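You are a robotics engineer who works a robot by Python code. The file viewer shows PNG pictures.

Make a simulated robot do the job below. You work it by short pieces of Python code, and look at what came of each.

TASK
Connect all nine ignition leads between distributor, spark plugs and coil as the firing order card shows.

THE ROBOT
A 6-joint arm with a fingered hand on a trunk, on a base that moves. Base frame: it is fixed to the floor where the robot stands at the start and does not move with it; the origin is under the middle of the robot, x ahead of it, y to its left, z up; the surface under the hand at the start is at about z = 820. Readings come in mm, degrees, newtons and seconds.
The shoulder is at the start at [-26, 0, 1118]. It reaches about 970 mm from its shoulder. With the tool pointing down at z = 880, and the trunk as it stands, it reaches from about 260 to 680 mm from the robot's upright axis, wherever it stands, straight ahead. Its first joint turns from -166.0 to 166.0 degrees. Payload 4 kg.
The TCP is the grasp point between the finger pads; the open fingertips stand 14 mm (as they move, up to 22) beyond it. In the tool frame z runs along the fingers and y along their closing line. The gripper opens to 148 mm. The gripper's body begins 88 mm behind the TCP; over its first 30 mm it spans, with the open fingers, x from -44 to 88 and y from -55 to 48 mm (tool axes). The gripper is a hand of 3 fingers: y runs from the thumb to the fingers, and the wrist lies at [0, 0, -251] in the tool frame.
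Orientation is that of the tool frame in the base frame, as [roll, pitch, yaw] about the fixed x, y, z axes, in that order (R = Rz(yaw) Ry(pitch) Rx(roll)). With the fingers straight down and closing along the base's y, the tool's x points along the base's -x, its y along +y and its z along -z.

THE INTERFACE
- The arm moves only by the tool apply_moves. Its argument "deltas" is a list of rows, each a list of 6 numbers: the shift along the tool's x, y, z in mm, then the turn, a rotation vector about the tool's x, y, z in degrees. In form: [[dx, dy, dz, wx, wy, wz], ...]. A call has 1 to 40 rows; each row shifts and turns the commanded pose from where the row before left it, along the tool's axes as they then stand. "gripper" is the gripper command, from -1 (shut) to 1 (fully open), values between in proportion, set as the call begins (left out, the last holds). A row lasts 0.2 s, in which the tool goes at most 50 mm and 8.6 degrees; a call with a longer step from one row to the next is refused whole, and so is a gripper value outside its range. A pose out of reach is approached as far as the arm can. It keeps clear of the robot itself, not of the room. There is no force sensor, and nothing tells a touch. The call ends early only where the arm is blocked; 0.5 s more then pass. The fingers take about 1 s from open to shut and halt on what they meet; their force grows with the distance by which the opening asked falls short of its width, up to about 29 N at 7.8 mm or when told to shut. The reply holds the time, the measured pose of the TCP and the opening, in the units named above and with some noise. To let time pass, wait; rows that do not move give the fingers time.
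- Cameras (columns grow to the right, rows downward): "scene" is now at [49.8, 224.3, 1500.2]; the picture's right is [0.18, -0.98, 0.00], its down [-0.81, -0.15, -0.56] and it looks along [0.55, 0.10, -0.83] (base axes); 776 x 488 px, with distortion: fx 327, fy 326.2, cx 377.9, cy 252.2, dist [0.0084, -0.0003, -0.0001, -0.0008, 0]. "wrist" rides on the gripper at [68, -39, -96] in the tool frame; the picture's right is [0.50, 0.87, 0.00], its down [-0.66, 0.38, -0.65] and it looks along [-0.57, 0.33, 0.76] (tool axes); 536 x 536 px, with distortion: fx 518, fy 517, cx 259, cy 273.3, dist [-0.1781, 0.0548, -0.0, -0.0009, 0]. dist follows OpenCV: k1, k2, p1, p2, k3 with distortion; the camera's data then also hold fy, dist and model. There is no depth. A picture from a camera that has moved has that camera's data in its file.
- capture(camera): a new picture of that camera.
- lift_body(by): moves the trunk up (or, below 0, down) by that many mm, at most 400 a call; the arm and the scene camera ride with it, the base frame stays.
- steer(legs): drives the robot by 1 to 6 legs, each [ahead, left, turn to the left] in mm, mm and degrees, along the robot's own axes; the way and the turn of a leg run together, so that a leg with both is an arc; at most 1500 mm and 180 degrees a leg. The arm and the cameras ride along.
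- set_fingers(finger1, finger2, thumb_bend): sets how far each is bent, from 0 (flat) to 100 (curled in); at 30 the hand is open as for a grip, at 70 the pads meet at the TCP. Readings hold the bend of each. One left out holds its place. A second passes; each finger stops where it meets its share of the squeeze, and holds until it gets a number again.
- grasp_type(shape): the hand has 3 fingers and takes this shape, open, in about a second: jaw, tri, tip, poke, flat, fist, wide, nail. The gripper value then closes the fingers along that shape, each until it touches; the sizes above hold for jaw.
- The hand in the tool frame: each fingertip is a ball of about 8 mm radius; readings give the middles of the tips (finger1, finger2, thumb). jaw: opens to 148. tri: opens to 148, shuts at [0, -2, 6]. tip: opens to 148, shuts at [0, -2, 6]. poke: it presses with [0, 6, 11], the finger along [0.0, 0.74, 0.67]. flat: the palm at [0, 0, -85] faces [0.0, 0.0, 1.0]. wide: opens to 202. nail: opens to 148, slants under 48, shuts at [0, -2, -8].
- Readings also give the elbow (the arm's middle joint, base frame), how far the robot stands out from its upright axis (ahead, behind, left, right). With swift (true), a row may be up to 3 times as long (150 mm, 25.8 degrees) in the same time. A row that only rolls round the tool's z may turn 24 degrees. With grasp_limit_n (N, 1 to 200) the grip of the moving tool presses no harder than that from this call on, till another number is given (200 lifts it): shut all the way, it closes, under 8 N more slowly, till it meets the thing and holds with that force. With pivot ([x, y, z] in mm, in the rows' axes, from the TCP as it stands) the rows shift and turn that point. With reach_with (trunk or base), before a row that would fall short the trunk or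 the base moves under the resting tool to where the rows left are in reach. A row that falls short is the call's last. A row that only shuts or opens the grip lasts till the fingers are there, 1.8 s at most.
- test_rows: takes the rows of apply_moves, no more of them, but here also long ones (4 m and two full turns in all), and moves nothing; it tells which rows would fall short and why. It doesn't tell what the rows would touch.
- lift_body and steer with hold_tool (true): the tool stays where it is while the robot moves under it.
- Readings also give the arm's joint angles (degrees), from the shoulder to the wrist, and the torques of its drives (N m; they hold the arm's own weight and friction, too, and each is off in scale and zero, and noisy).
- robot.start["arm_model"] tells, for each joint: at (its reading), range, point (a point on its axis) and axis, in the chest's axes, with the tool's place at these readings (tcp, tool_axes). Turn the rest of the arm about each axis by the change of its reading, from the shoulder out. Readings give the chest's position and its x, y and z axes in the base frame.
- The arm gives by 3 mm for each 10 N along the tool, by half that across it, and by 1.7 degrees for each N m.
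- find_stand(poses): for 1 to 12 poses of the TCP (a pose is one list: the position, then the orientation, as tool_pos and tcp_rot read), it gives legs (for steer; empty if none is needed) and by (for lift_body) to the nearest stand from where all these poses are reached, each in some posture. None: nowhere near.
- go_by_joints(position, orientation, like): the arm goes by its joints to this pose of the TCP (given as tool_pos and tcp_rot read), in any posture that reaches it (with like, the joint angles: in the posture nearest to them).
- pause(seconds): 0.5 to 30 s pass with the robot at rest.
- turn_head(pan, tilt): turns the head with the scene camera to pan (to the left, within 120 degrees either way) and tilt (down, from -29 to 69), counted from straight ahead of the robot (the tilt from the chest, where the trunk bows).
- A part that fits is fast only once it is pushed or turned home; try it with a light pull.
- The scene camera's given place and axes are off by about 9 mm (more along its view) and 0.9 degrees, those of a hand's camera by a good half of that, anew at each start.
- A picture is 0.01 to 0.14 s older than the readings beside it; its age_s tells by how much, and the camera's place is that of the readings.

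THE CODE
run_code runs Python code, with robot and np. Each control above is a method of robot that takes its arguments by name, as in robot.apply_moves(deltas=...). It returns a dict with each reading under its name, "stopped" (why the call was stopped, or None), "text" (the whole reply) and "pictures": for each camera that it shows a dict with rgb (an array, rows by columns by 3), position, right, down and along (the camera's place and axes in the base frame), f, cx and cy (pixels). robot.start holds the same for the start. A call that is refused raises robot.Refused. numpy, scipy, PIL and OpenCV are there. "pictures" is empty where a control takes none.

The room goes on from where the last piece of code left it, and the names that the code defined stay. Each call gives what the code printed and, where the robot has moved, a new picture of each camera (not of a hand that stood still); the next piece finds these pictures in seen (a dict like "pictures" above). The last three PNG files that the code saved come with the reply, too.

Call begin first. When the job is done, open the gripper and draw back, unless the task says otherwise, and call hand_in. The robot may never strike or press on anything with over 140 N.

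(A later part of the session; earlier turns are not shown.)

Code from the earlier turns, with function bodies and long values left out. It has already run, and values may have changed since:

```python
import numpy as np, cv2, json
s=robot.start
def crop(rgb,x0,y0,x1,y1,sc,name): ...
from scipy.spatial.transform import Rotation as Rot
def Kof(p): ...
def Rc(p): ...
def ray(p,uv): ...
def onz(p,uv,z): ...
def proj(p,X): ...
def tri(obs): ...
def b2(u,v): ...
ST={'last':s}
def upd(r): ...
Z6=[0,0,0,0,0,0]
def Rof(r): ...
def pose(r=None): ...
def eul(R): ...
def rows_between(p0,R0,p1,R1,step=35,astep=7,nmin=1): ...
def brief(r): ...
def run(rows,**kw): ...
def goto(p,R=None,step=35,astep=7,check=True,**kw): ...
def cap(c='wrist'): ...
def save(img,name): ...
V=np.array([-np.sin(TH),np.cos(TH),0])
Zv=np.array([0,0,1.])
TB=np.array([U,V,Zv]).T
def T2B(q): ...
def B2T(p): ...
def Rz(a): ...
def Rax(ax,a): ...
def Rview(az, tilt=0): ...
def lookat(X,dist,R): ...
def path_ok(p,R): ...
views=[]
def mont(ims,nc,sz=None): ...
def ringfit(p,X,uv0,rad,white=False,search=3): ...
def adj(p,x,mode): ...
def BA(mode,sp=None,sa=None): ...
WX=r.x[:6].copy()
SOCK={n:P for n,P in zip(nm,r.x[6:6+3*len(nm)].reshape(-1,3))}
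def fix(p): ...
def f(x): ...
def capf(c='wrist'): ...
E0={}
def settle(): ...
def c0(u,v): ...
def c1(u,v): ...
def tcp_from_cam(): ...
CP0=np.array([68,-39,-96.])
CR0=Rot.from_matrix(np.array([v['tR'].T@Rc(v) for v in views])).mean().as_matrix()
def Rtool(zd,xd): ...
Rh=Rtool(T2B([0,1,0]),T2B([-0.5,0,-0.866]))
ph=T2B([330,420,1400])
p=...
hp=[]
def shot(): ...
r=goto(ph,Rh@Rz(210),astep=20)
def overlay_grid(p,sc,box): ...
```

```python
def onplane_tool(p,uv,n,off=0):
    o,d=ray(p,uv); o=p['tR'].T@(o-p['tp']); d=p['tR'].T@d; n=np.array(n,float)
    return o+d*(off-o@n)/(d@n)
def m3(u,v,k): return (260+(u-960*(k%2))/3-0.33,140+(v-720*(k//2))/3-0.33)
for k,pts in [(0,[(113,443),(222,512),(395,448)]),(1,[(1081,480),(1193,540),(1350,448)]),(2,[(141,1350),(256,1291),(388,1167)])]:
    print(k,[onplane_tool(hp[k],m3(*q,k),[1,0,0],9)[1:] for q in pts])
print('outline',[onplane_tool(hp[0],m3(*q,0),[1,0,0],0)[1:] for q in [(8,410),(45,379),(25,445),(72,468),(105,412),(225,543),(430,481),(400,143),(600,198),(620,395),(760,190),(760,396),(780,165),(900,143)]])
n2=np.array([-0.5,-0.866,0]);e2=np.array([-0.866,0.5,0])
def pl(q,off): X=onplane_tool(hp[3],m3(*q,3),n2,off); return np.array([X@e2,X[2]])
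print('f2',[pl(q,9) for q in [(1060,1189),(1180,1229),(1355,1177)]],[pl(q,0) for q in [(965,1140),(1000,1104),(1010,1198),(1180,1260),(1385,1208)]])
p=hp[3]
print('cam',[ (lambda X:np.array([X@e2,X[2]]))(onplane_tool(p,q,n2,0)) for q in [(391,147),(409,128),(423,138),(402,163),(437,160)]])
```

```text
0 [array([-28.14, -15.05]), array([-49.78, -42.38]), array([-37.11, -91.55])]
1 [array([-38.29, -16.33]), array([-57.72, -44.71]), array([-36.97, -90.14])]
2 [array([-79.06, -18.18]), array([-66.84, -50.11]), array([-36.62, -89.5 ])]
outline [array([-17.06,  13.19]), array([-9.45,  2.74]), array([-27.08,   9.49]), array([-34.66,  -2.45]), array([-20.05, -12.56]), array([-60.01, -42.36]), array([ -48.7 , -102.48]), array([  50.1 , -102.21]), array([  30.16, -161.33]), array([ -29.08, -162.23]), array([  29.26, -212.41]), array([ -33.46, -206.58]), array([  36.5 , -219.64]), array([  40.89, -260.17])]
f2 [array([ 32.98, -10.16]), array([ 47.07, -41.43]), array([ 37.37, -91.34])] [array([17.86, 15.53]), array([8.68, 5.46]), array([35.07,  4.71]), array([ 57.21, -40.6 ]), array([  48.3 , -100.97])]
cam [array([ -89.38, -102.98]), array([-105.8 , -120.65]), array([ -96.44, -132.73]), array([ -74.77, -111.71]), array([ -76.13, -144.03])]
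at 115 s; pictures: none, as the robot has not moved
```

```python
AM=s['arm_model']; idx=[0,1,3,4,5,6]
AQ=np.array(AM['at'])[idx]; AP=np.array(AM['point'])[idx]; AA=np.array(AM['axis'])[idx]; AA/=np.linalg.norm(AA,axis=1)[:,None]
RNG=np.array(AM['range'])[idx]; ATCP=np.array(AM['tcp']); AR=np.array(AM['tool_axes']).T
def chest(r=None):
    r=r or ST['last']; return np.array(r['chest position'],float),np.array(r['chest axes'],float)
def Q(r=None): return np.array((r or ST['last'])['joint angles'],float)[idx]
def rodr(a,t):
    K=np.array([[0,-a[2],a[1]],[a[2],0,-a[0]],[-a[1],a[0],0]]); return np.eye(3)+np.sin(t)*K+(1-np.cos(t))*K@K
def fk(q,ch,full=False):
    R=ch[1].copy();t=ch[0].copy();pts=[];axs=[]
    for i in range(6):
        pts.append(R@AP[i]+t);axs.append(R@AA[i])
        Ri=rodr(AA[i],np.radians(q[i]-AQ[i])); t=t+R@(AP[i]-Ri@AP[i]); R=R@Ri
    if full: return R@ATCP+t,R@AR,np.array(pts),np.array(axs)
    return R@ATCP+t,R@AR
r=ST['last']; ca=np.array(r['chest axes']); print(ca, pose())
for M in (ca,ca.T):
    print(fk(Q(),(np.array(r['chest position']),M)))
r=goto(ph,Rh@Rz(90),astep=20); r=goto(T2B([380,200,1280]),Rtool(T2B([0,1,-1]),T2B([-1,0,0])),check=False)
r=goto(T2B([380,0,1280]),Rview(210,0),check=False); brief(r)
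upd(robot.turn_head(pan=-20,tilt=58))
for by in [-100,-100]:
    r=upd(robot.lift_body(by=by)); print(B2T(r['chest position']),r['chest axes'],r['stands out'],r['tool_pos'],r['trunk travel left (down, up)'])
```

```text
[[ 0.96  0.22 -0.14]
 [-0.23  0.97  0.  ]
 [ 0.14  0.03  0.99]] (array([ 225. ,  484.5, 1398.7]), array([[ 0.84,  0.49, -0.22],
       [ 0.19,  0.11,  0.97],
       [ 0.5 , -0.87,  0.  ]]))
(array([ 240.29,  319.9 , 1501.01]), array([[ 0.67,  0.7 ,  0.22],
       [-0.18, -0.14,  0.97],
       [ 0.72, -0.7 ,  0.03]]))
(array([ 225.72,  485.25, 1399.37]), array([[ 0.84,  0.49, -0.23],
       [ 0.2 ,  0.11,  0.97],
       [ 0.5 , -0.87,  0.  ]]))
t 120.3 pos [370.9, 86.7, 1279.2] rot [-180.0, 0.0, -166.8] J [28.7, 3.2, 0.0, 77.5, 3.8, 92.2, -118.3] stop None
[ -67.46  189.3  1023.5 ] [[0.9562, 0.2228, -0.19], [-0.2269, 0.9739, 0.0], [0.185, 0.0431, 0.9818]] [437.0, 314.0, 351.0, 260.0] [370.7, 84.8, 1178.6] [-168.0, 149.0]
[-53.91 189.69 919.9 ] [[0.948, 0.2209, -0.2292], [-0.2269, 0.9739, 0.0], [0.2233, 0.052, 0.9734]] [436.0, 316.0, 351.0, 260.0] [370.8, 85.6, 1080.4] [-68.0, 249.0]
at 125 s; pictures: scene, wrist
```

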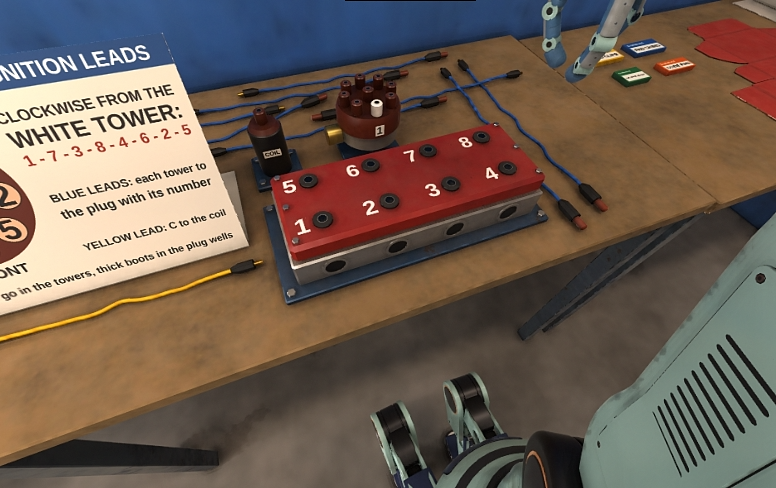

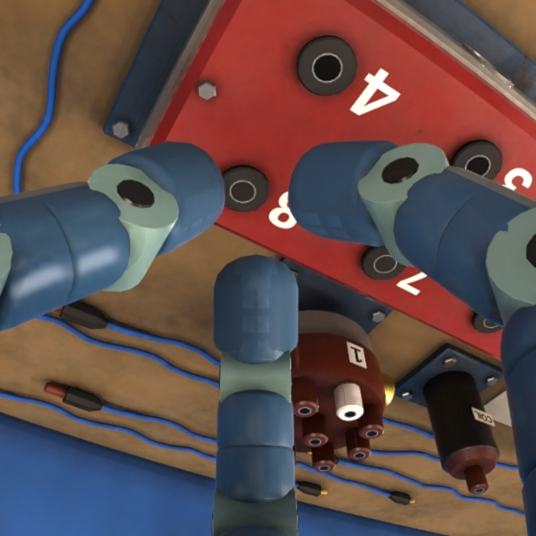

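```python
def chest(r=None):
    r=r or ST['last']; return np.array(r['chest position'],float),np.array(r['chest axes'],float).T
r=upd(robot.lift_body(by=200)); print(B2T(r['chest position']),r['tool_pos'])
def ik(p,R,q0,ch,it=60):
    q=np.array(q0,float)
    for k in range(it):
        pp,RR,pts,axs=fk(q,ch,True)
        e=np.r_[p-pp,200*Rot.from_matrix(R@RR.T).as_rotvec()]
        if np.linalg.norm(e)<0.05: return q,True
        J=np.vstack([np.cross(axs,pp-pts).T,200*axs.T])
        dq=np.degrees(np.linalg.solve(J.T@J+25*np.eye(6),J.T@e)); m=np.abs(dq).max()
        q=q+dq*(min(1,20/m))
    return q,False
def qmargin(q): return float(np.min(np.minimum(q-RNG[:,0],RNG[:,1]-q)))
FD=np.array([[0.866,0.5,0],[-0.866,0.5,0],[0,-1,0]])
def finger_pts(rt):
    k=(rt-17.3)/(82-17.3)
    dip=np.array([31,-12])*(1-k)+np.array([79,-18])*k; pip=np.array([49,-42])*(1-k)+np.array([67,-50])*k
    return np.array([[rt,6],dip,pip,[37,-91]])
def hand_spheres(rts):
    S=[]
    for d,rt in zip(FD,rts):
        f=finger_pts(rt); P=[d*a+np.array([0,0,b]) for a,b in f]
        S+=[np.r_[P[0],8.3],np.r_[(P[0]+P[1])/2,9.5],np.r_[P[1],9.5],np.r_[(P[1]+P[2])/2,9.5],np.r_[P[2],11],np.r_[(2*P[2]+P[3])/3,10],np.r_[(P[2]+2*P[3])/3,10],np.r_[P[3],11]]
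    for a in range(0,360,30): S.append([36*np.cos(np.radians(a)),36*np.sin(np.radians(a)),-106,15])
    S+=[[0,0,-128,42],[0,0,-165,34],[0,0,-195,38],[0,0,-225,42],[0,0,-251,58],[76,-44,-117,22],[60,-35,-135,14]]
    return np.array(S,float)
def dbox(P,lo,hi):
    d=np.maximum(np.array(lo)-P,P-np.array(hi)); return np.linalg.norm(np.maximum(d,0),axis=1)+np.minimum(d.max(1),0)
def dcyl(P,c,r,z0,z1):
    d=np.c_[np.linalg.norm(P[:,:2]-np.array(c[:2]),axis=1)-r,np.maximum(z0-P[:,2],P[:,2]-z1)]; return np.linalg.norm(np.maximum(d,0),axis=1)+np.minimum(d.max(1),0)
ZT=819.5; WALL=945; FILLED=set(); SK={n:B2T(v) for n,v in SOCK.items()}
def obst(P,skip=()):
    o={'table':dbox(P,[240,-1500,700],[940,2000,ZT]),'wall':WALL-P[:,0],'engine':dbox(P,[335,-22,800],[499,384,922]),'plate':dbox(P,[315,-55,800],[522,418,833]),
       'dist':dcyl(P,SK['tC'],59,800,937),'distbase':dbox(P,[548,120,800],[665,240,834]),'vac':dbox(P,[588,200,850],[626,272,900]),'coilb':dcyl(P,SK['coil'],29,800,938),'coilbase':dbox(P,[562,326,800],[652,414,834])}
    n=np.array([-CARDH,0,CARDU-451.]);n/=np.linalg.norm(n)
    o['card']=np.maximum(dbox(P,[448,450,800],[650,890,ZT+CARDH]),(P-np.array([448,0,ZT]))@n)
    for k,v in SK.items():
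        o[k]=dcyl(P,v,14.5 if k[0]=='w' else 10,900,v[2])
        if k in FILLED: o['in_'+k]=dcyl(P,v,10 if k[0]=='w' else 8.5,v[2],v[2]+(44 if k[0]=='w' else 36))
    return {k:v for k,v in o.items() if k not in skip}
CARDH=255;CARDU=560
def tipr(r=None):
    t=np.array((r or ST['last'])['fingertips']); return np.sum(t*FD,1)
def clear(p,R,rts=None,q=None,ch=None,skip=(),extra=None):
    S=hand_spheres(tipr() if rts is None else rts)
    if extra is not None: S=np.vstack([S,extra])
    P=S[:,:3]@R.T+p; rad=S[:,3]
    if q is not None:
        _,_,pts,_=fk(q,ch,True); el=pts[2]; wr=pts[4]; sh=pts[1]
        P=np.vstack([P,[wr+(el-wr)*k for k in (0.1,0.25,0.4,0.6,0.8,1)],[sh+(el-sh)*k for k in (0.3,0.6)]]); rad=np.r_[rad,[60,60,60,65,70,75,85,85]]
    o=obst(P@TB,skip); best=min(((float((v-rad).min()),k,int((v-rad).argmin())) for k,v in o.items()))
    return round(best[0],1),best[1],best[2]
def interp(p0,R0,p1,R1,step=15,astep=5):
    rv=Rot.from_matrix(R0.T@R1).as_rotvec(); n=int(max(1,np.ceil(np.linalg.norm(p1-p0)/step),np.ceil(np.degrees(np.linalg.norm(rv))/astep)))
    return [(p0+(p1-p0)*k/n,R0@Rot.from_rotvec(rv*k/n).as_matrix()) for k in range(1,n+1)]
def checkpath(wps,rts=None,start=None,q=None,ch=None,skip=(),extra=None):
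    p0,R0=start or pose(); q=Q() if q is None else q; ch=ch or chest(); worst=(1e9,); qm=1e9; ok=True; dmax=0
    for p1,R1 in wps:
        for p,R in interp(p0,R0,np.array(p1,float),R1):
            q2,o=ik(p,R,q,ch); dmax=max(dmax,np.abs(q2-q).max()); q=q2; ok&=o; qm=min(qm,qmargin(q)); worst=min(worst,clear(p,R,rts,q,ch,skip,extra))
        p0,R0=np.array(p1,float),R1
    return dict(ok=bool(ok and qm>1),qm=round(qm,1),clear=worst,q=q,dq=round(dmax,1))
class Unsafe(Exception): pass
def move(wps,minclear=8,step=35,astep=7,rts=None,skip=(),extra=None,**kw):
    c=checkpath(wps,rts=rts,skip=skip,extra=extra)
    if not c['ok'] or c['clear'][0]<minclear: raise Unsafe(str(c))
    p0,R0=pose(); rows=[]
    for p1,R1 in wps:
        rows+=rows_between(p0,R0,np.array(p1,float),R1,step,astep); p0,R0=np.array(p1,float),R1
    r=run(rows,**kw)
    if 'out of reach' in r['text'] or r['stopped']: print(r['text']); raise Unsafe('fell short')
    return r
Rb=Rview(30,0)
print(checkpath([(T2B([450,0,1100]),Rview(120,0)),(T2B([450,-50,1050]),Rview(30,-20))]))
```

```text
[ -57.64  189.13 1121.3 ] [368.8, 85.7, 1278.2]
{'ok': True, 'qm': 24.5, 'clear': (111.8, 'engine', 16), 'q': array([ 20.36,  29.42,  77.41, -12.81,  78.85,  73.27]), 'dq': np.float64(5.5)}
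at 128 s; pictures: scene, wrist
```

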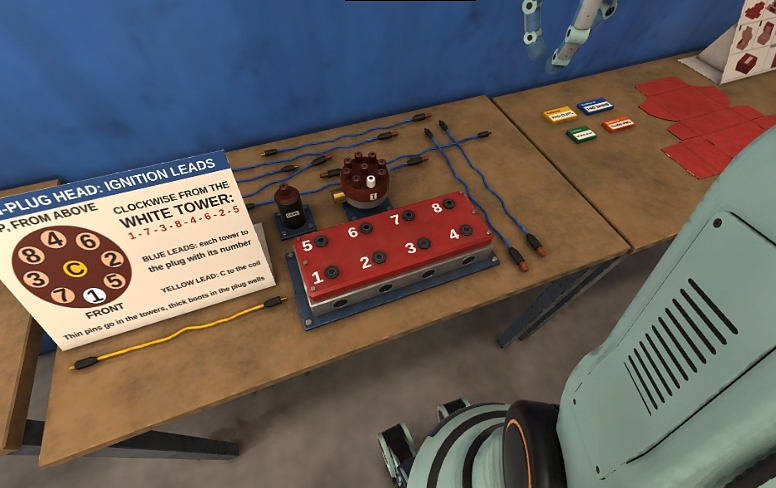

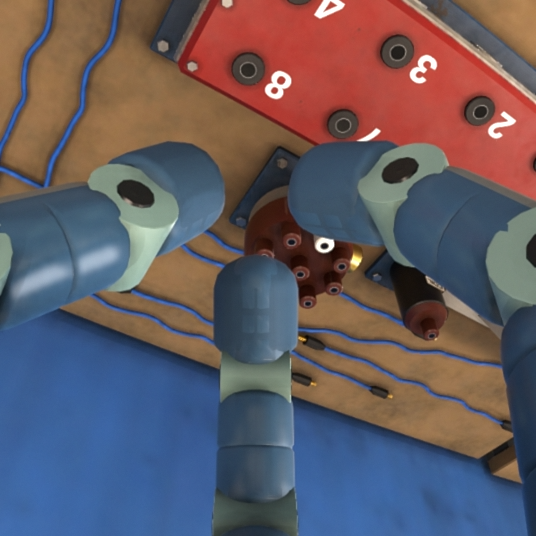

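```python
def Rcam(direction,roll):
    # tool orientation whose camera looks along direction (base), image-down as near as possible to +z (roll 0)
    a=np.array(direction,float);a/=np.linalg.norm(a); d=Zv-a*(a@Zv); d/=np.linalg.norm(d); Rcw=np.array([np.cross(d,a),d,a]).T@Rz(roll)
    return Rcw@CR0.T
lb=[]
wps=[(T2B([400,-100,1150]),Rview(120,0)),(T2B([330,-250,1000]),Rview(310-360,-25))]
for w in [[(T2B([380,-150,1150]),Rview(250,0)),(T2B([250,-280,1020]),Rview(275,-25))]]:
    print(checkpath(w,rts=[82]*3))
run([Z6]*3,gripper=1)
move(w); settle(); lb.append(capf())
move([(T2B([150,-330,1020]),Rview(260,-25))]); settle(); lb.append(capf())
save(mont([v['rgb'] for v in lb],2),'a.png')
```

```text
{'ok': False, 'qm': -51.8, 'clear': (169.4, 'table', 16), 'q': array([  64.96,   45.14,   62.43,   15.  ,   93.17, -223.82]), 'dq': np.float64(4.2)}
Traceback (most recent call last):
  File "code20", line 11, in <module>
    move(w); settle(); lb.append(capf())
    ~~~~^^^
  File "code19", line 68, in move
    if not c['ok'] or c['clear'][0]<minclear: raise Unsafe(str(c))
                                              ^^^^^^^^^^^^^^^^^^^^
Unsafe: {'ok': False, 'qm': -52.0, 'clear': (169.5, 'table', 16), 'q': array([  65.1 ,   45.03,   62.72,   14.97,   93.02, -224.01]), 'dq': np.float64(4.2)}
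at 130 s; pictures: scene, wrist
```

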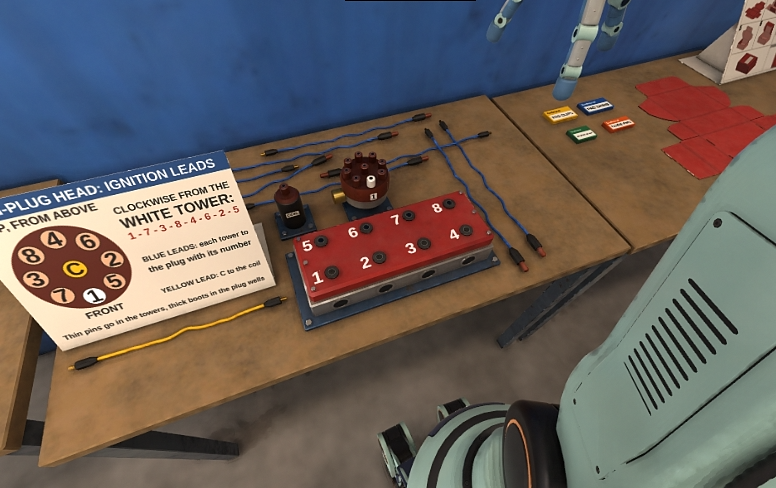

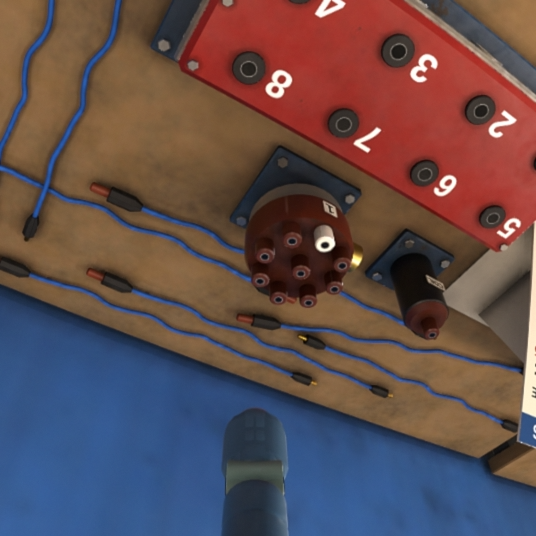

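```python
def solve(p,R,ch=None,qref=None,flip=False):
    ch=ch or chest(); qref=Q() if qref is None else qref; sols=[]
    pc=ch[1].T@(p-R[:,2]*251-ch[0]); a1=-np.degrees(np.arctan2(pc[1],pc[0]-30))
    for q4,q5 in [(0,60),(70,70),(-70,70),(140,40),(-140,40)]:
        q=np.array([a1,30,80,q4,q5,0.])
        _,RR=fk(q,ch); M=RR.T@R; q[5]=np.degrees(np.arctan2(M[1,0]-M[0,1],M[0,0]+M[1,1]))
        q,ok=ik(p,R,q,ch)
        if not ok: continue
        for qq in ([q,q+[0,0,0,180,-2*q[4],180]]):
            qq=(np.array(qq)+180)%360-180; qq,ok=ik(p,R,qq,ch,5)
            if ok and qmargin(qq)>2 and (flip or qq[4]>0) and not any(np.abs(qq-x).max()<2 for x in sols): sols.append(qq)
        if sols: break
    return sorted(sols,key=lambda x:np.abs(x-qref).sum())
def jpath(p1,R1,lift=0,q1=None,start=None,q0=None,via=None):
    ch=chest(); p0,R0=start or pose(); q0=Q() if q0 is None else q0; p1=np.array(p1,float)
    if q1 is None:
        so=solve(p1,R1,qref=q0)
        if not so: raise Unsafe('no ik')
        q1=so[0]
    n=int(max(2,np.ceil(np.abs(q1-q0).max()/14))); w=[]
    pts=np.array([p0]+list(via or [])+[p1]); L=np.r_[0,np.cumsum(np.linalg.norm(np.diff(pts,axis=0),axis=1)+1e-6)]; L/=L[-1]
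    if via: n=max(n,8)
    for k in range(1,n+1):
        t=k/n; pp,RR=fk(q0+(q1-q0)*t,ch)
        pos=np.array([np.interp(t,L,pts[:,j]) for j in range(3)])
        w.append((pos+Zv*lift*np.sin(np.pi*t),R1 if k==n else RR))
    return w
def fly(p,R,lift=0,via=None,**kw): return move(jpath(p,R,lift,via=via),**kw)
lb=[]
fly(T2B([260,-260,1020]),Rview(285,-25),lift=40); settle(); lb.append(capf()); brief(ST['last'])
fly(T2B([130,-300,1020]),Rview(275,-25)); settle(); lb.append(capf())
save(mont([v['rgb'] for v in lb],2),'a.png')
```

```text
t 141.9 pos [311.2, -193.7, 1019.9] rot [166.8, 21.3, -94.0] J [61.9, 43.2, 0.0, 65.5, 11.7, 92.3, 129.3] stop None
at 144 s; pictures: scene, wrist, a.png
```

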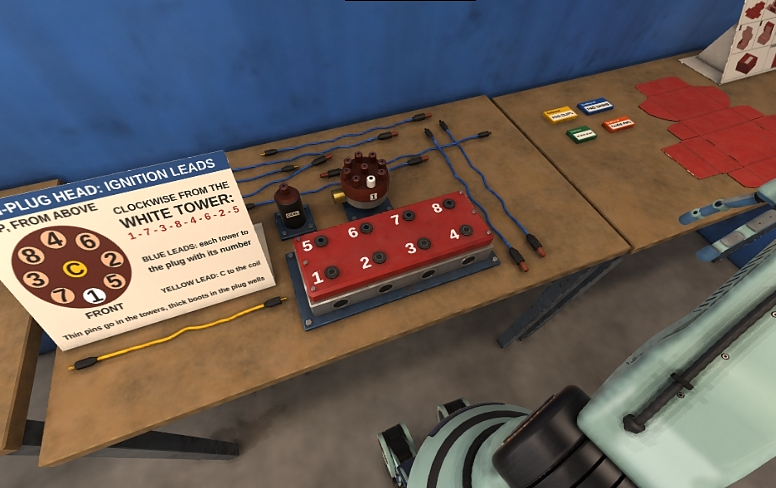

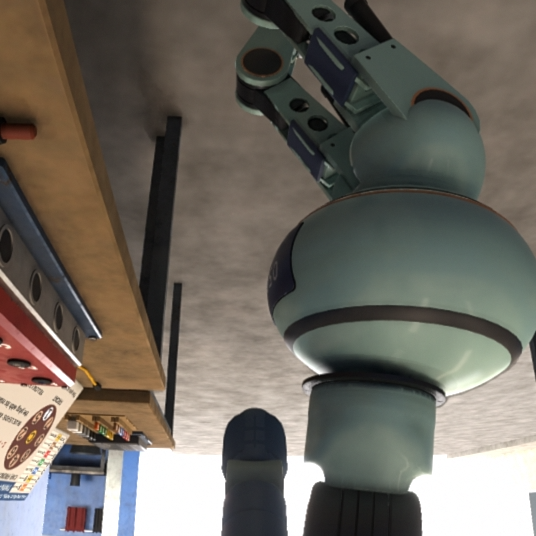

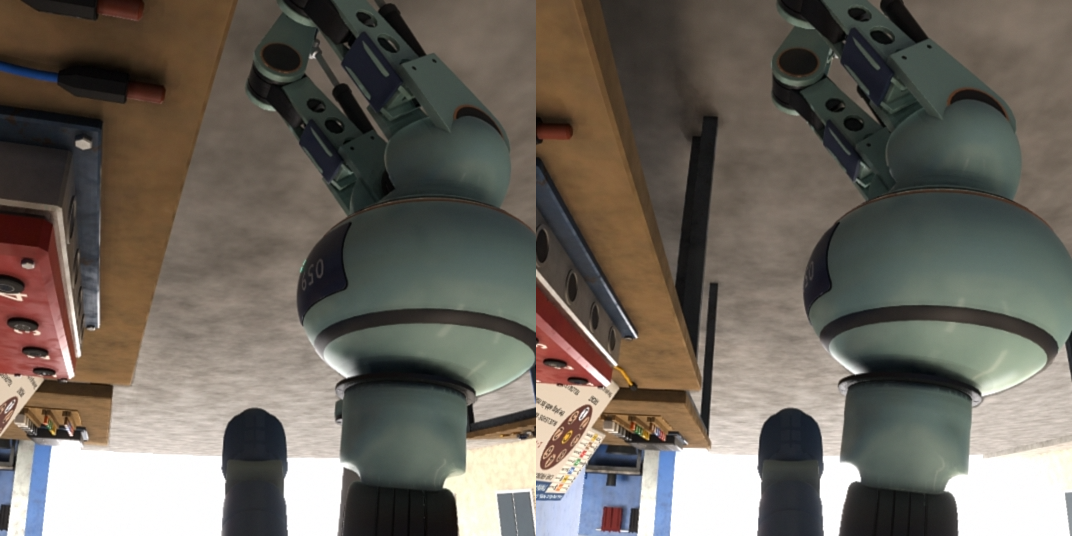

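```python
def onv(p,uv,v):
    o,d=ray(p,uv); o=B2T(o);d=B2T(d); return o+d*(v-o[1])/d[1]
print([onv(lb[1],q,190) for q in [(267,285),(290,345),(290,232),(305,385)]],onv(lb[1],(236,70),270),onv(lb[0],(297,290),190))
print(B2T(onz(lb[1],(100,160),ZT)),B2T(onz(lb[1],(164,388),ZT)))
def Rgrasp(adir,gam,top):
    # connector axis adir (base), tool z = cos g * a + sin g * b, b = 'down' (away from the top finger); top: 2 thumb, 0 finger1
    a=np.array(adir[0],float);b=np.array(adir[1],float); g=np.radians(gam)
    z=np.cos(g)*a+np.sin(g)*b; up=np.sin(g)*a-np.cos(g)*b
    Wm=np.array([up,np.cross(z,up),z]).T; f=FD[top]/np.linalg.norm(FD[top]); Tm=np.array([f,np.cross([0,0,1],f),[0,0,1]]).T
    return Wm@Tm.T
def hdir(az): return TB@np.array([np.cos(np.radians(az)),np.sin(np.radians(az)),0])
def chest_at(u,v,dz=0):
    c,R=chest(); b=B2T(list(ST['last']['robot x, y, heading'][:2])+[0]); return c+T2B([u-b[0],v-b[1],dz]),R
for bu,bv in [(0,190),(90,190),(90,0)]:
  print('base',bu,bv); ch=chest_at(bu,bv)
  for n,az in [('p8',0),('p7',0),('p5',-90),('b1',-90),('b2',-90),('b6',-90),('p3',-90),('b4',-75),('b5',90),('p1',90),('p2',90),('p6',90)]:
    o=[]
    for top in (2,0):
        R=Rgrasp((hdir(az),-Zv),35,top); p=T2B(E0[n])-hdir(az)*35+[0,0,13]
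        so=solve(p,R,ch); o.append((so[0].round(0).tolist(),clear(p,R,[24]*3,so[0],ch,skip=('table',))) if so else None)
    print(n,o)
```

```text
[array([ 75.47, 190.  , 819.43]), array([ 48.08, 190.  , 895.82]), array([ 45.03, 190.  , 742.77]), array([ 31.27, 190.  , 943.74])] [120.54 270.   373.75] [ 83.63 190.   830.98]
[237.35 -53.52 819.5 ] [251.75 851.41 819.5 ]
base 0 190
p8 [None, None]
p7 [([25.0, 74.0, 42.0, 80.0, 22.0, 89.0], (54.3, 'engine', 44)), ([25.0, 74.0, 42.0, 80.0, 22.0, -31.0], (54.3, 'engine', 44))]
p5 [None, None]
b1 [None, None]
b2 [None, None]
b6 [None, None]
p3 [None, None]
b4 [None, None]
b5 [None, None]
p1 [None, None]
p2 [None, None]
p6 [None, None]
base 90 190
p8 [([32.0, 67.0, 58.0, 97.0, 29.0, 66.0], (99.6, 'wall', 16)), ([32.0, 67.0, 58.0, 97.0, 29.0, -54.0], (99.6, 'wall', 0))]
p7 [([28.0, 60.0, 74.0, 117.0, 28.0, 46.0], (73.4, 'engine', 43)), ([28.0, 60.0, 74.0, 117.0, 28.0, -74.0], (73.4, 'engine', 43))]
p5 [None, None]
b1 [None, None]
b2 [None, None]
b6 [([-0.0, 64.0, 62.0, -63.0, 66.0, -52.0], (-4.8, 't4', 43)), None]
p3 [None, None]
b4 [None, None]
b5 [([13.0, 78.0, 30.0, 55.0, 85.0, 61.0], (25.5, 'dist', 12)), ([13.0, 78.0, 30.0, 55.0, 85.0, -59.0], (-12.3, 'dist', 41))]
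p1 [None, None]
p2 [None, None]
p6 [([-7.0, 64.0, 61.0, 66.0, 62.0, 55.0], (5.2, 'coilbase', 12)), ([-7.0, 64.0, 61.0, 66.0, 62.0, -65.0], (-10.7, 'coilb', 41))]
base 90 0
p8 [([16.0, 56.0, 83.0, 144.0, 25.0, 26.0], (99.6, 'wall', 16)), ([16.0, 56.0, 83.0, 144.0, 25.0, -94.0], (99.6, 'wall', 0))]
p7 [([11.0, 52.0, 91.0, 159.0, 28.0, 14.0], (81.7, 'engine', 43)), ([11.0, 52.0, 91.0, 159.0, 28.0, -106.0], (81.7, 'engine', 43))]
p5 [([4.0, 70.0, 47.0, -62.0, 67.0, -61.0], (110.6, 'engine', 46)), None]
b1 [None, None]
b2 [None, None]
b6 [([-16.0, 69.0, 51.0, -55.0, 81.0, -50.0], (-8.5, 't4', 43)), ([-16.0, 69.0, 51.0, -55.0, 81.0, -170.0], (-8.5, 't4', 43))]
p3 [None, None]
b4 [None, None]
b5 [([-2.0, 72.0, 44.0, 60.0, 70.0, 62.0], (25.5, 'dist', 12)), ([-2.0, 72.0, 44.0, 60.0, 70.0, -58.0], (-12.3, 'dist', 41))]
p1 [None, None]
p2 [None, None]
p6 [([-23.0, 75.0, 38.0, 63.0, 55.0, 75.0], (5.1, 't8', 43)), ([-23.0, 75.0, 37.0, 63.0, 55.0, -45.0], (-10.7, 'coilb', 41))]
at 144 s; pictures: none, as the robot has not moved
```

```python
def basepos():
    b=ST['last']['robot x, y, heading']; return B2T([b[0],b[1],0])[:2],b[2]-13.3
def stand(u,v):
    assert u<=130
    b,h=basepos(); d=Rz(-h)[:2,:2]@(np.array([u,v])-b)
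    p,R=pose(); dd=T2B([u-b[0],v-b[1],0]); c,cR=chest()
    worst=min(clear(p+dd*k,R,None,Q(),(c+dd*k,cR)) for k in np.linspace(0,1,12))
    if worst[0]<15: raise Unsafe('stand '+str(worst))
    r=upd(robot.steer(legs=[[float(d[0]),float(d[1]),float(-h) if abs(h)>0.7 else 0.0]])); 
    print('base',basepos(),r['stopped'])
    return r
fly(T2B([420,0,1130]),Rview(180,0),lift=40)
stand(115,20)
upd(robot.turn_head(pan=-25,tilt=50))
pv=[]
tgt=T2B([830,-133,827])
for az,tilt,d in [(180,-5,230),(110,-10,230),(250,-10,230)]:
    R=Rview(az,tilt); R=Rax(V,-15)@R; p=lookat(tgt,d,R); print(B2T(p))
    fly(p,R); settle(); pv.append(capf()); brief(ST['last'])
save(mont([v['rgb'] for v in pv],3),'a.png')
```

```text
base (array([114.07,  24.82]), 0.0) None
[ 734.69 -132.11  875.74]
t 160.8 pos [744.9, 43.0, 874.9] rot [169.8, 16.9, 161.8] J [15.2, 42.4, 0.0, 84.7, 15.7, 27.0, -87.6] stop None
[785.89 -52.45 882.  ]
t 164.9 pos [776.8, 128.2, 883.7] rot [159.8, 5.6, 90.8] J [3.2, 46.1, 0.0, 74.8, -15.1, 32.8, 19.8] stop None
[ 784.27 -212.94  881.57]
t 171.5 pos [812.1, -27.7, 879.7] rot [-175.0, 19.9, -124.4] J [24.3, 57.2, 0.0, 53.6, 25.0, 51.3, -169.0] stop None
at 172 s; pictures: scene, wrist, a.png
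```

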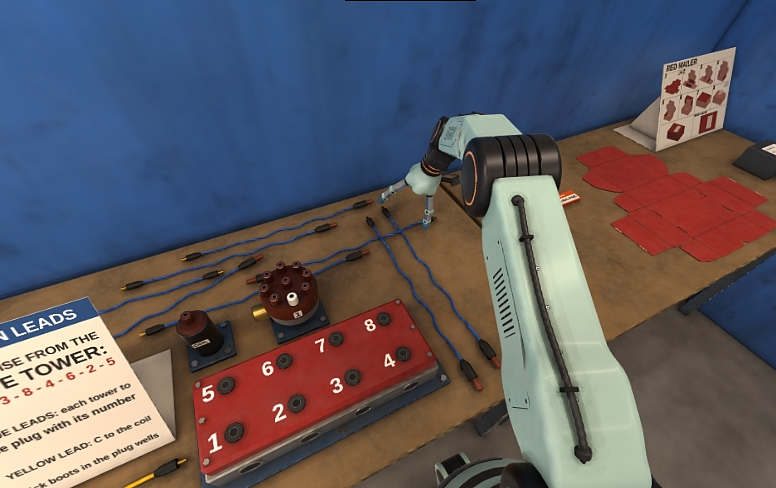

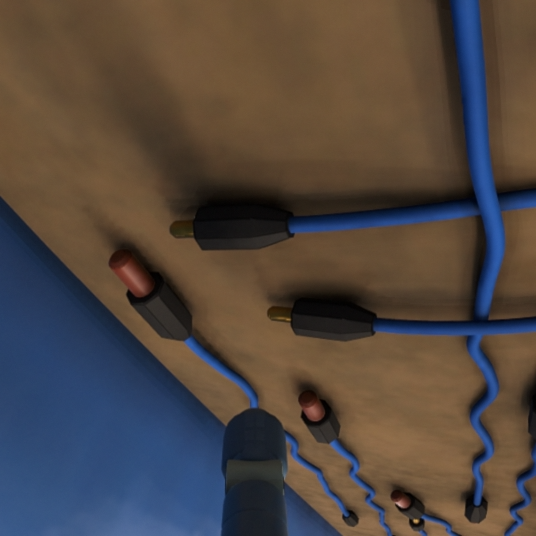

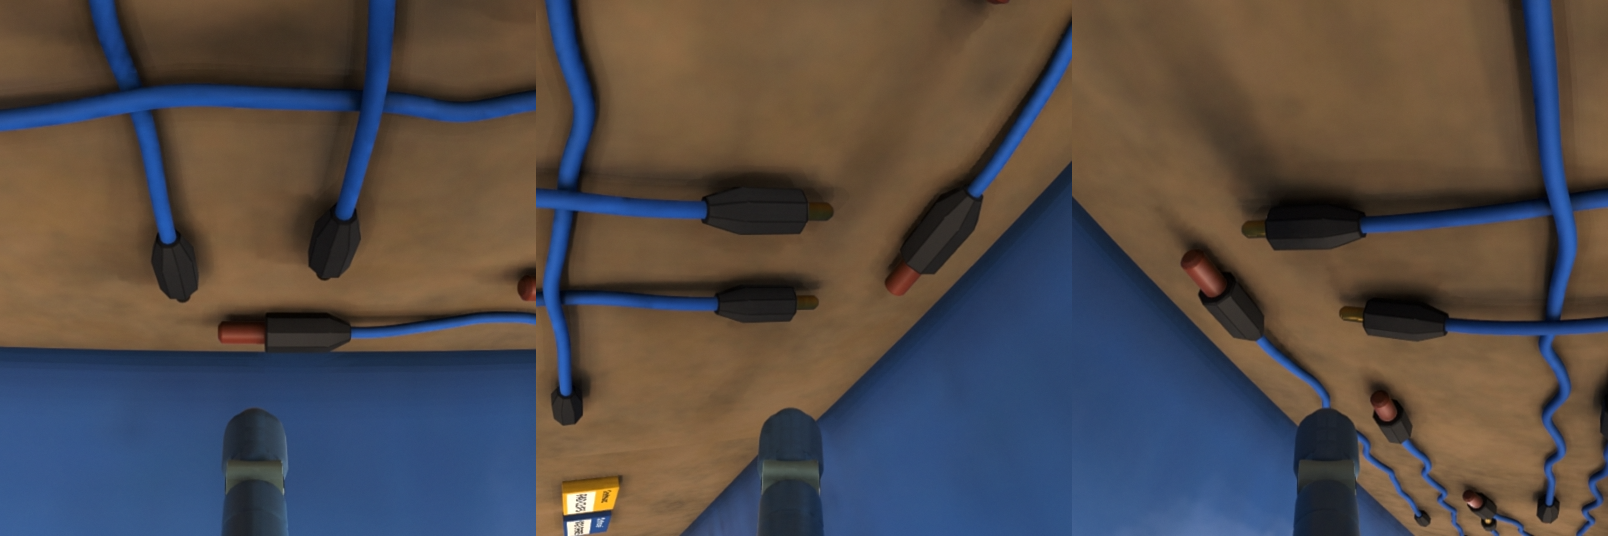

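```python
for n,a,b,c in [('tip7',(325,277),(832,211),(1340,313)),('rear7',(346,214),(706,209),(1447,326)),('tip8',(181,299),(818,302),(1243,229)),('rear8',(168,238),(718,304),(1364,225))]:
    X,e=tri([(pv[1],(b[0]-536,b[1])),(pv[2],(c[0]-1072,c[1]))]); print(n,B2T(X),e,proj(pv[0],X),a)
P=pv[1]
for uv in [(270,212),(205,210),(240,187),(240,234),(283,202),(283,221)]: print(uv,B2T(onv(P,uv,-103)@TB.T))
crop(pv[1]['rgb'],150,160,320,260,6,'a.png'); crop(pv[2]['rgb'],160,180,400,360,5,'b.png')
```

```text
tip7 [ 834.39 -101.99  825.83] [0.04, 0.04] [323.93 278.26] (325, 277)
rear7 [ 784.06 -100.39  829.98] [0.27, 0.27] [346.48 217.53] (346, 214)
tip8 [ 854.59 -164.09  826.75] [0.14, 0.14] [183.9  300.72] (181, 299)
rear8 [ 804.02 -163.37  827.03] [0.6, 0.6] [169.89 241.44] (168, 238)
(270, 212) [ 823.62 -103.    826.24]
(205, 210) [ 797.97 -103.    827.18]
(240, 187) [ 814.49 -103.    814.16]
(240, 234) [ 808.7  -103.    837.66]
(283, 202) [ 830.86 -103.    820.49]
(283, 221) [ 827.78 -103.    830.42]
at 172 s; pictures: a.png, b.png
```

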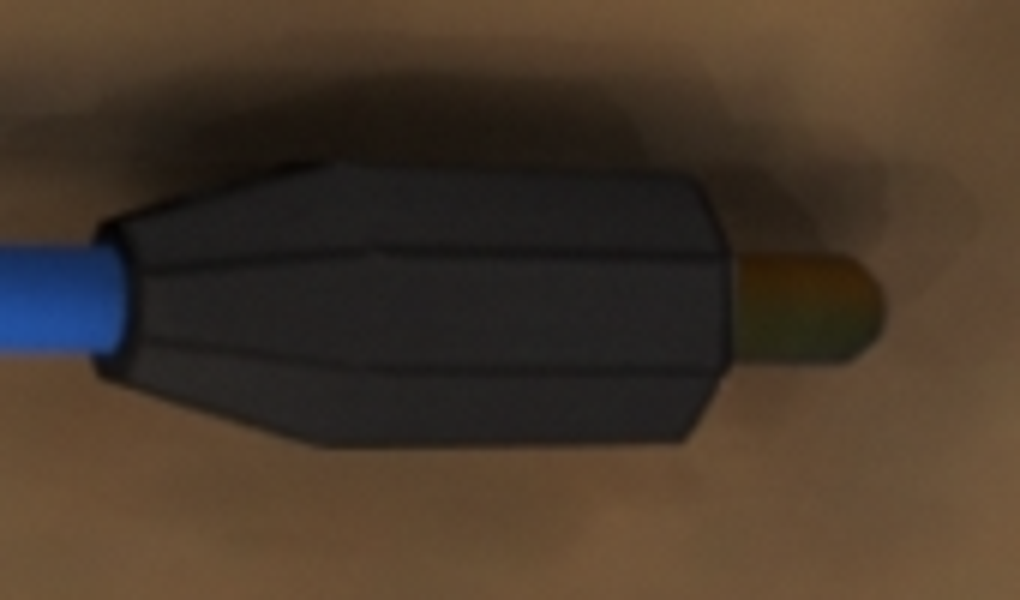

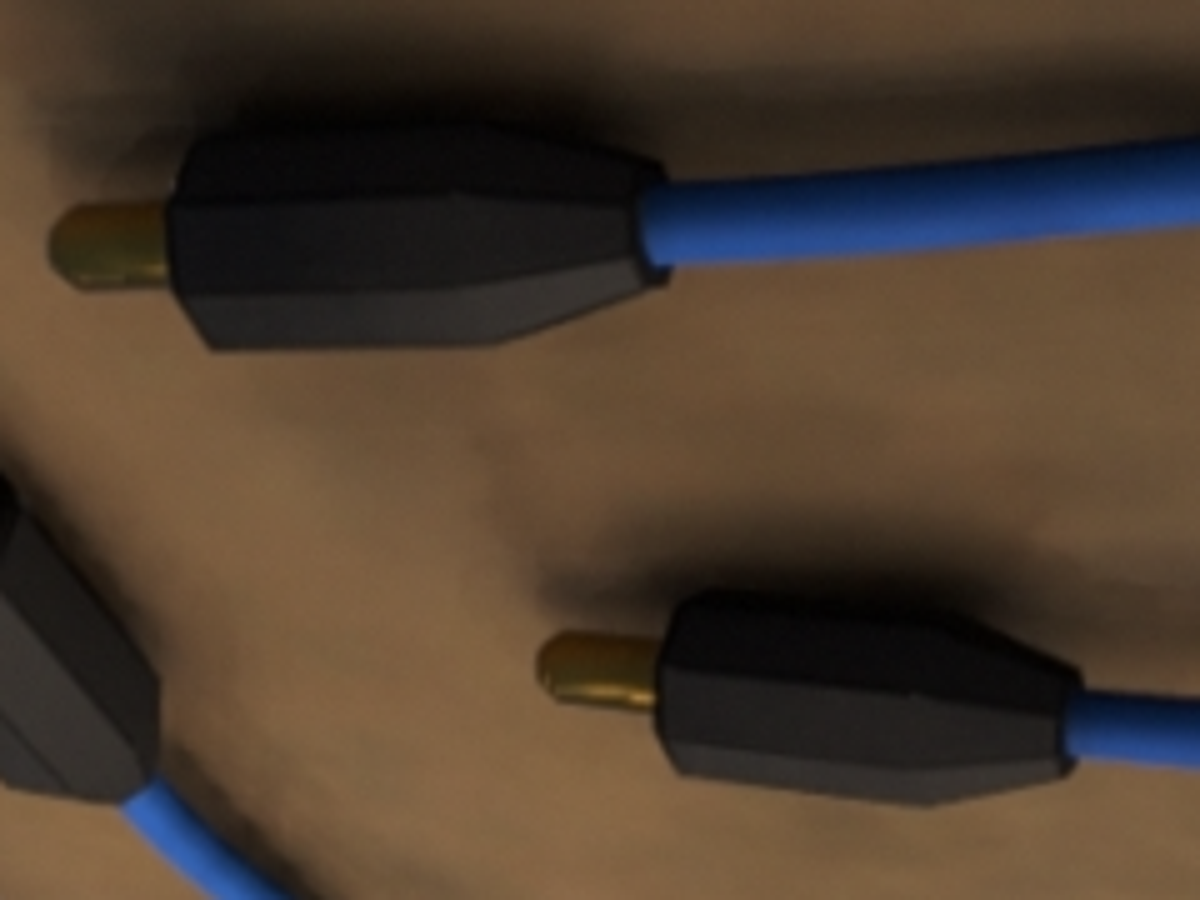

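```python
p,R=pose(); move([(p+T2B([-100,0,120]),R)])
def fing(f1=None,f2=None,th=None):
    kw={k:float(v) for k,v in (('finger1',f1),('finger2',f2),('thumb_bend',th)) if v is not None}
    r=upd(robot.set_fingers(**kw)); return r
def fs(r=None):
    r=r or ST['last']; t=np.array(r['fingertips']); print('bend',r['bend'],'r',tipr(r),'z',t[:,2],'side',np.sum(t*np.cross([0,0,1],FD),1),'gap',r['finger_gap'])
for b in [(55,55,55),(60,60,60),(62,62,62),(62.5,62.5,62.5),(63,63,63),(65,65,50),(67,67,50),(70,70,50),(75,75,50),(50,50,70),(50,50,75),(50,50,85),(62,62,58)]:
    print(b,end=' '); fs(fing(*b))
print(ST['last']['text'])
```

```text
Traceback (most recent call last):
  File "code25", line 2, in <module>
    p,R=pose(); move([(p+T2B([-100,0,120]),R)])
                ~~~~^^^^^^^^^^^^^^^^^^^^^^^^^^^
  File "code19", line 68, in move
    if not c['ok'] or c['clear'][0]<minclear: raise Unsafe(str(c))
                                              ^^^^^^^^^^^^^^^^^^^^
Unsafe: {'ok': False, 'qm': -3.8, 'clear': (29.6, 'table', 0), 'q': array([  29.07,   33.14,   80.63,   27.37,   50.68, -175.82]), 'dq': np.float64(3.6)}
at 172 s; pictures: none, as the robot has not moved
```

```python
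def fing(f1=None,f2=None,th=None):
    kw={k:float(v) for k,v in (('finger1',f1),('finger2',f2),('thumb_bend',th)) if v is not None}
    r=upd(robot.set_fingers(**kw)); return r
def fs(r=None):
    r=r or ST['last']; t=np.array(r['fingertips']); print('bend',r['bend'],'r',tipr(r),'z',t[:,2],'side',np.sum(t*np.cross([0,0,1],FD),1),'gap',r['finger_gap'])
def pinch_c(top,rp): return -FD[top]*0.5*rp+np.array([0,0,6.])
a7=T2B([50.3,-1.6,0]);a7/=np.linalg.norm(a7)
R=Rgrasp((a7,-Zv),35,2); P=T2B([834.4,-102,828.5])-a7*31; pg=P-R@pinch_c(2,18)
print(solve(pg,R),solve(pg+[0,0,70],R))
w=jpath(pg+[0,0,70],R,lift=50); print(checkpath(w))
move(w); brief(ST['last'])
for b in [(55,55,55),(60,60,60),(62,62,62),(62.5,62.5,62.5),(63,63,63),(65,65,50),(67,67,50),(70,70,50),(75,75,50),(50,50,70),(50,50,75),(50,50,85),(62,62,58)]:
    print(b,end=' '); fs(fing(*b))
print(ST['last']['text'])
```

```text
[array([ 12.46,  51.01,  95.67, 160.94,  30.69,  11.91])] [array([ 12.68,  42.2 ,  98.74, 156.63,  25.39,  16.57])]
{'ok': True, 'qm': 5.3, 'clear': (20.9, 'table', 0), 'q': array([ 12.68,  42.2 ,  98.74, 156.64,  25.39,  16.57]), 'dq': np.float64(3.0)}
t 183.3 pos [805.8, 88.4, 910.4] rot [-124.9, 0.0, -78.6] J [12.6, 42.1, 0.0, 98.6, 157.0, 25.3, 16.4] stop None
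(55, 55, 55) bend [50.0, 51.0, 55.0] r [42.44 41.42 43.1 ] z [8.9 8.8 8.7] side [ 0.9  -0.34 -0.2 ] gap 60.3
(60, 60, 60) bend [60.0, 60.0, 60.0] r [27.22 25.74 27.  ] z [5.7 6.3 5.3] side [-0.25  1.01  0.4 ] gap 31.0
(62, 62, 62) bend [62.0, 62.0, 62.0] r [23.5  23.01 22.9 ] z [6.  6.2 5.5] side [1.1  0.35 0.3 ] gap 24.6
(62.5, 62.5, 62.5) bend [62.0, 62.0, 62.0] r [22.87 23.01 22.9 ] z [6.  6.2 5.5] side [-1.19  0.35  0.3 ] gap 24.6
(63, 63, 63) bend [63.0, 63.0, 63.0] r [20.69 20.98 20.9 ] z [6.  5.6 6.5] side [-0.17 -0.94  0.2 ] gap 21.2
(65, 65, 50) bend [65.0, 65.0, 51.0] r [17.59 17.83 45.  ] z [6.2 5.9 5.8] side [ 0.47 -0.68 -0.3 ] gap 40.4
(67, 67, 50) bend [67.0, 67.0, 51.0] r [13.72 13.05 45.  ] z [6.  6.8 5.8] side [ 0.16 -0.2  -0.3 ] gap 38.1
(70, 70, 50) bend [70.0, 70.0, 51.0] r [ 8.26  9.06 45.  ] z [5.6 5.7 5.8] side [-0.5  0.5 -0.3] gap 34.4
(75, 75, 50) bend [72.0, 72.0, 50.0] r [ 5.24  4.95 45.  ] z [1.7 1.6 5.8] side [-3.72  2.63 -0.3 ] gap 30.5
(50, 50, 70) bend [51.0, 51.0, 70.0] r [44.34 44.27  8.2 ] z [6.4 6.5 6.2] side [-0.2  -0.08  0.1 ] gap 33.3
(50, 50, 75) bend [50.0, 50.0, 75.0] r [44.05 44.66 -0.9 ] z [ 6.3  6.6 -0.4] side [-0.49  0.04  0.2 ] gap 30.3
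(50, 50, 85) bend [50.0, 50.0, 89.0] r [ 44.05  44.66 -17.8 ] z [  6.3   6.6 -18.7] side [-0.49  0.04  0.3 ] gap 31.8
(62, 62, 58) bend [62.0, 62.0, 57.0] r [23.63 23.48 26.9 ] z [5.6 6.3 2.9] side [ 0.33 -0.07  0.2 ] gap 28.9
time: 196.4
tool_pos: [805.8, 88.4, 910.4]
tcp_rot: [-124.9, -0.1, -78.6]
finger_gap: 28.9
shape: fingers
bend: [62.0, 62.0, 57.0]
fingertips: [[20.3, 12.1, 5.6], [-20.3, 11.8, 6.3], [0.2, -26.9, 2.9]]
joint angles: [12.6, 42.1, 0.0, 98.6, 157.0, 25.3, 16.3]
joint torques: [0.91, -21.24, -0.12, -6.29, 0.09, 0.91, -0.05]
elbow: [391.9, 54.8, 1329.4]
trunk travel left (down, up): [-267.0, 49.0]
robot x, y, heading: [105.6, 50.1, 13.3]
stands out: [719.0, 283.0, 357.0, 260.0]
chest position: [52.3, 34.0, 1121.8]
chest axes: [[0.9636, 0.2278, -0.1399], [-0.2301, 0.9732, 0.0], [0.1361, 0.0322, 0.9902]]
head pan, tilt: [-25.0, 50.0]
at 196 s; pictures: scene, wrist
```

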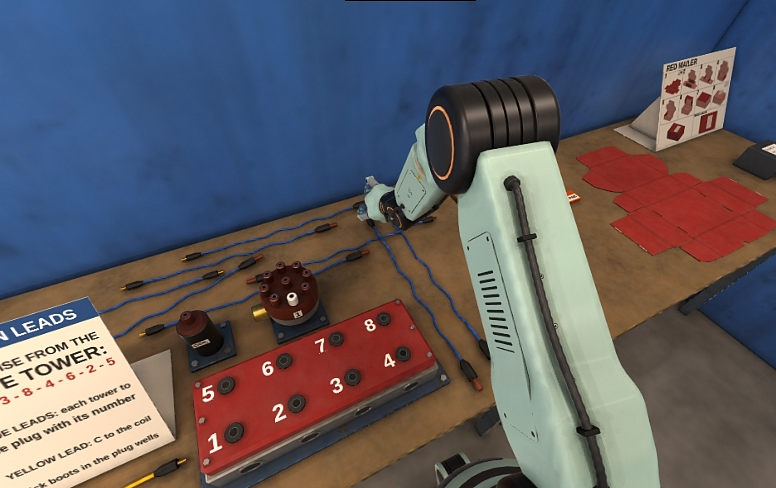

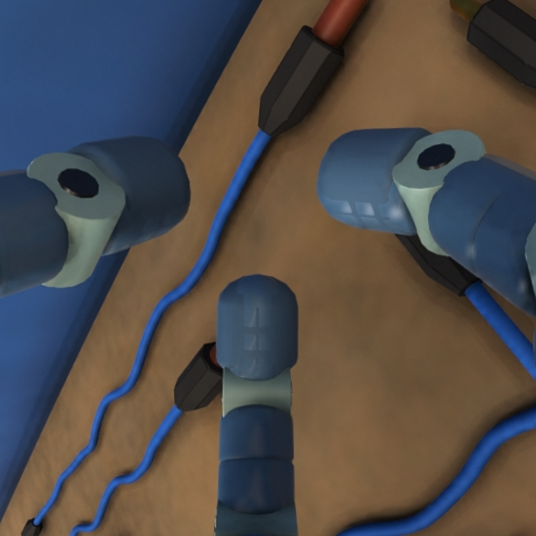

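```python
def camtool(p):
    # camera in the tool frame (calibrated)
    q=dict(p); q['position']=CP0+CR0@WX[:3]; R2=CR0@Rot.from_rotvec(np.radians(WX[3:])).as_matrix(); q['right'],q['down'],q['along']=R2.T; return q
def toolof(p):
    t=camtool(p); R=Rc(p)@Rc(t).T; return np.array(p['position'])-R@t['position'],R
def capw():
    p=capf('wrist'); p['tips']=np.array(ST['last']['fingertips']); p['cp'],p['cR']=toolof(p); return p
PROF={'pin':[(0,1.5),(2,3.2),(12,3.2),(12,8.1),(36.5,8.1),(50.5,4.6)],'boot':[(0,4),(2,6),(24,6),(24,10),(58,10),(70,5)]}
def basis(a):
    e1=np.cross(a,[0.31,0.52,0.8]);e1/=np.linalg.norm(e1);return e1,np.cross(a,e1)
def draw(p,items=(),sc=2,tips=True,box=None):
    im=cv2.resize(p['rgb'],None,fx=sc,fy=sc,interpolation=cv2.INTER_CUBIC)
    im=(255*(im/255.)**0.75).astype(np.uint8)
    def P(uv): return np.round((np.array(uv)+0.5)*sc-0.5).astype(np.int32)
    an=np.linspace(0,2*np.pi,24,endpoint=False)
    if tips and 'tips' in p:
        t=camtool(p)
        for c in p['tips']:
            d=np.linalg.norm(c-t['position']); cv2.circle(im,tuple(int(x) for x in P(proj(t,c))),int(8.1/d*518*sc),(0,255,255),1)
    for it in items:
        if it[0] in PROF:
            k,tip,a=it[:3]; e1,e2=basis(a); pr=PROF[k]
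            for seg in (pr[:3],pr[3:]):
                X=np.vstack([tip-a*s_+r_*(np.outer(np.cos(an),e1)+np.outer(np.sin(an),e2)) for s_,r_ in seg])
                cv2.polylines(im,[cv2.convexHull(P(proj(p,X)))],True,(0,255,0),1)
        elif it[0]=='ring':
            cv2.polylines(im,[P(proj(p,it[1]+it[2]*np.c_[np.cos(an),np.sin(an),0*an]))],True,(255,255,0),1)
        elif it[0]=='pt':
            cv2.drawMarker(im,tuple(int(x) for x in P(proj(p,it[1]))),(255,0,255),cv2.MARKER_CROSS,10,1)
    if box: im=im[box[1]*sc:box[3]*sc,box[0]*sc:box[2]*sc]
    return im
fing(58,58,50)
move([(pg+[0,0,22],R)],step=15,minclear=3); settle(); w=capw()
print(pg+[0,0,22],w['tp'],w['cp'],fk(Q(),chest())[0])
t7=T2B([834.4,-102,825.8]); aa=T2B([50.3,-1.6,-4.1]); aa/=np.linalg.norm(aa)
save(draw(w,[('pin',t7,aa)]),'a.png')
```

```text
[805.35  86.57 861.31] [804.4  87.1 861.6] [804.07  84.95 860.33] [805.27  85.43 861.81]
at 199 s; pictures: scene, wrist, a.png
```

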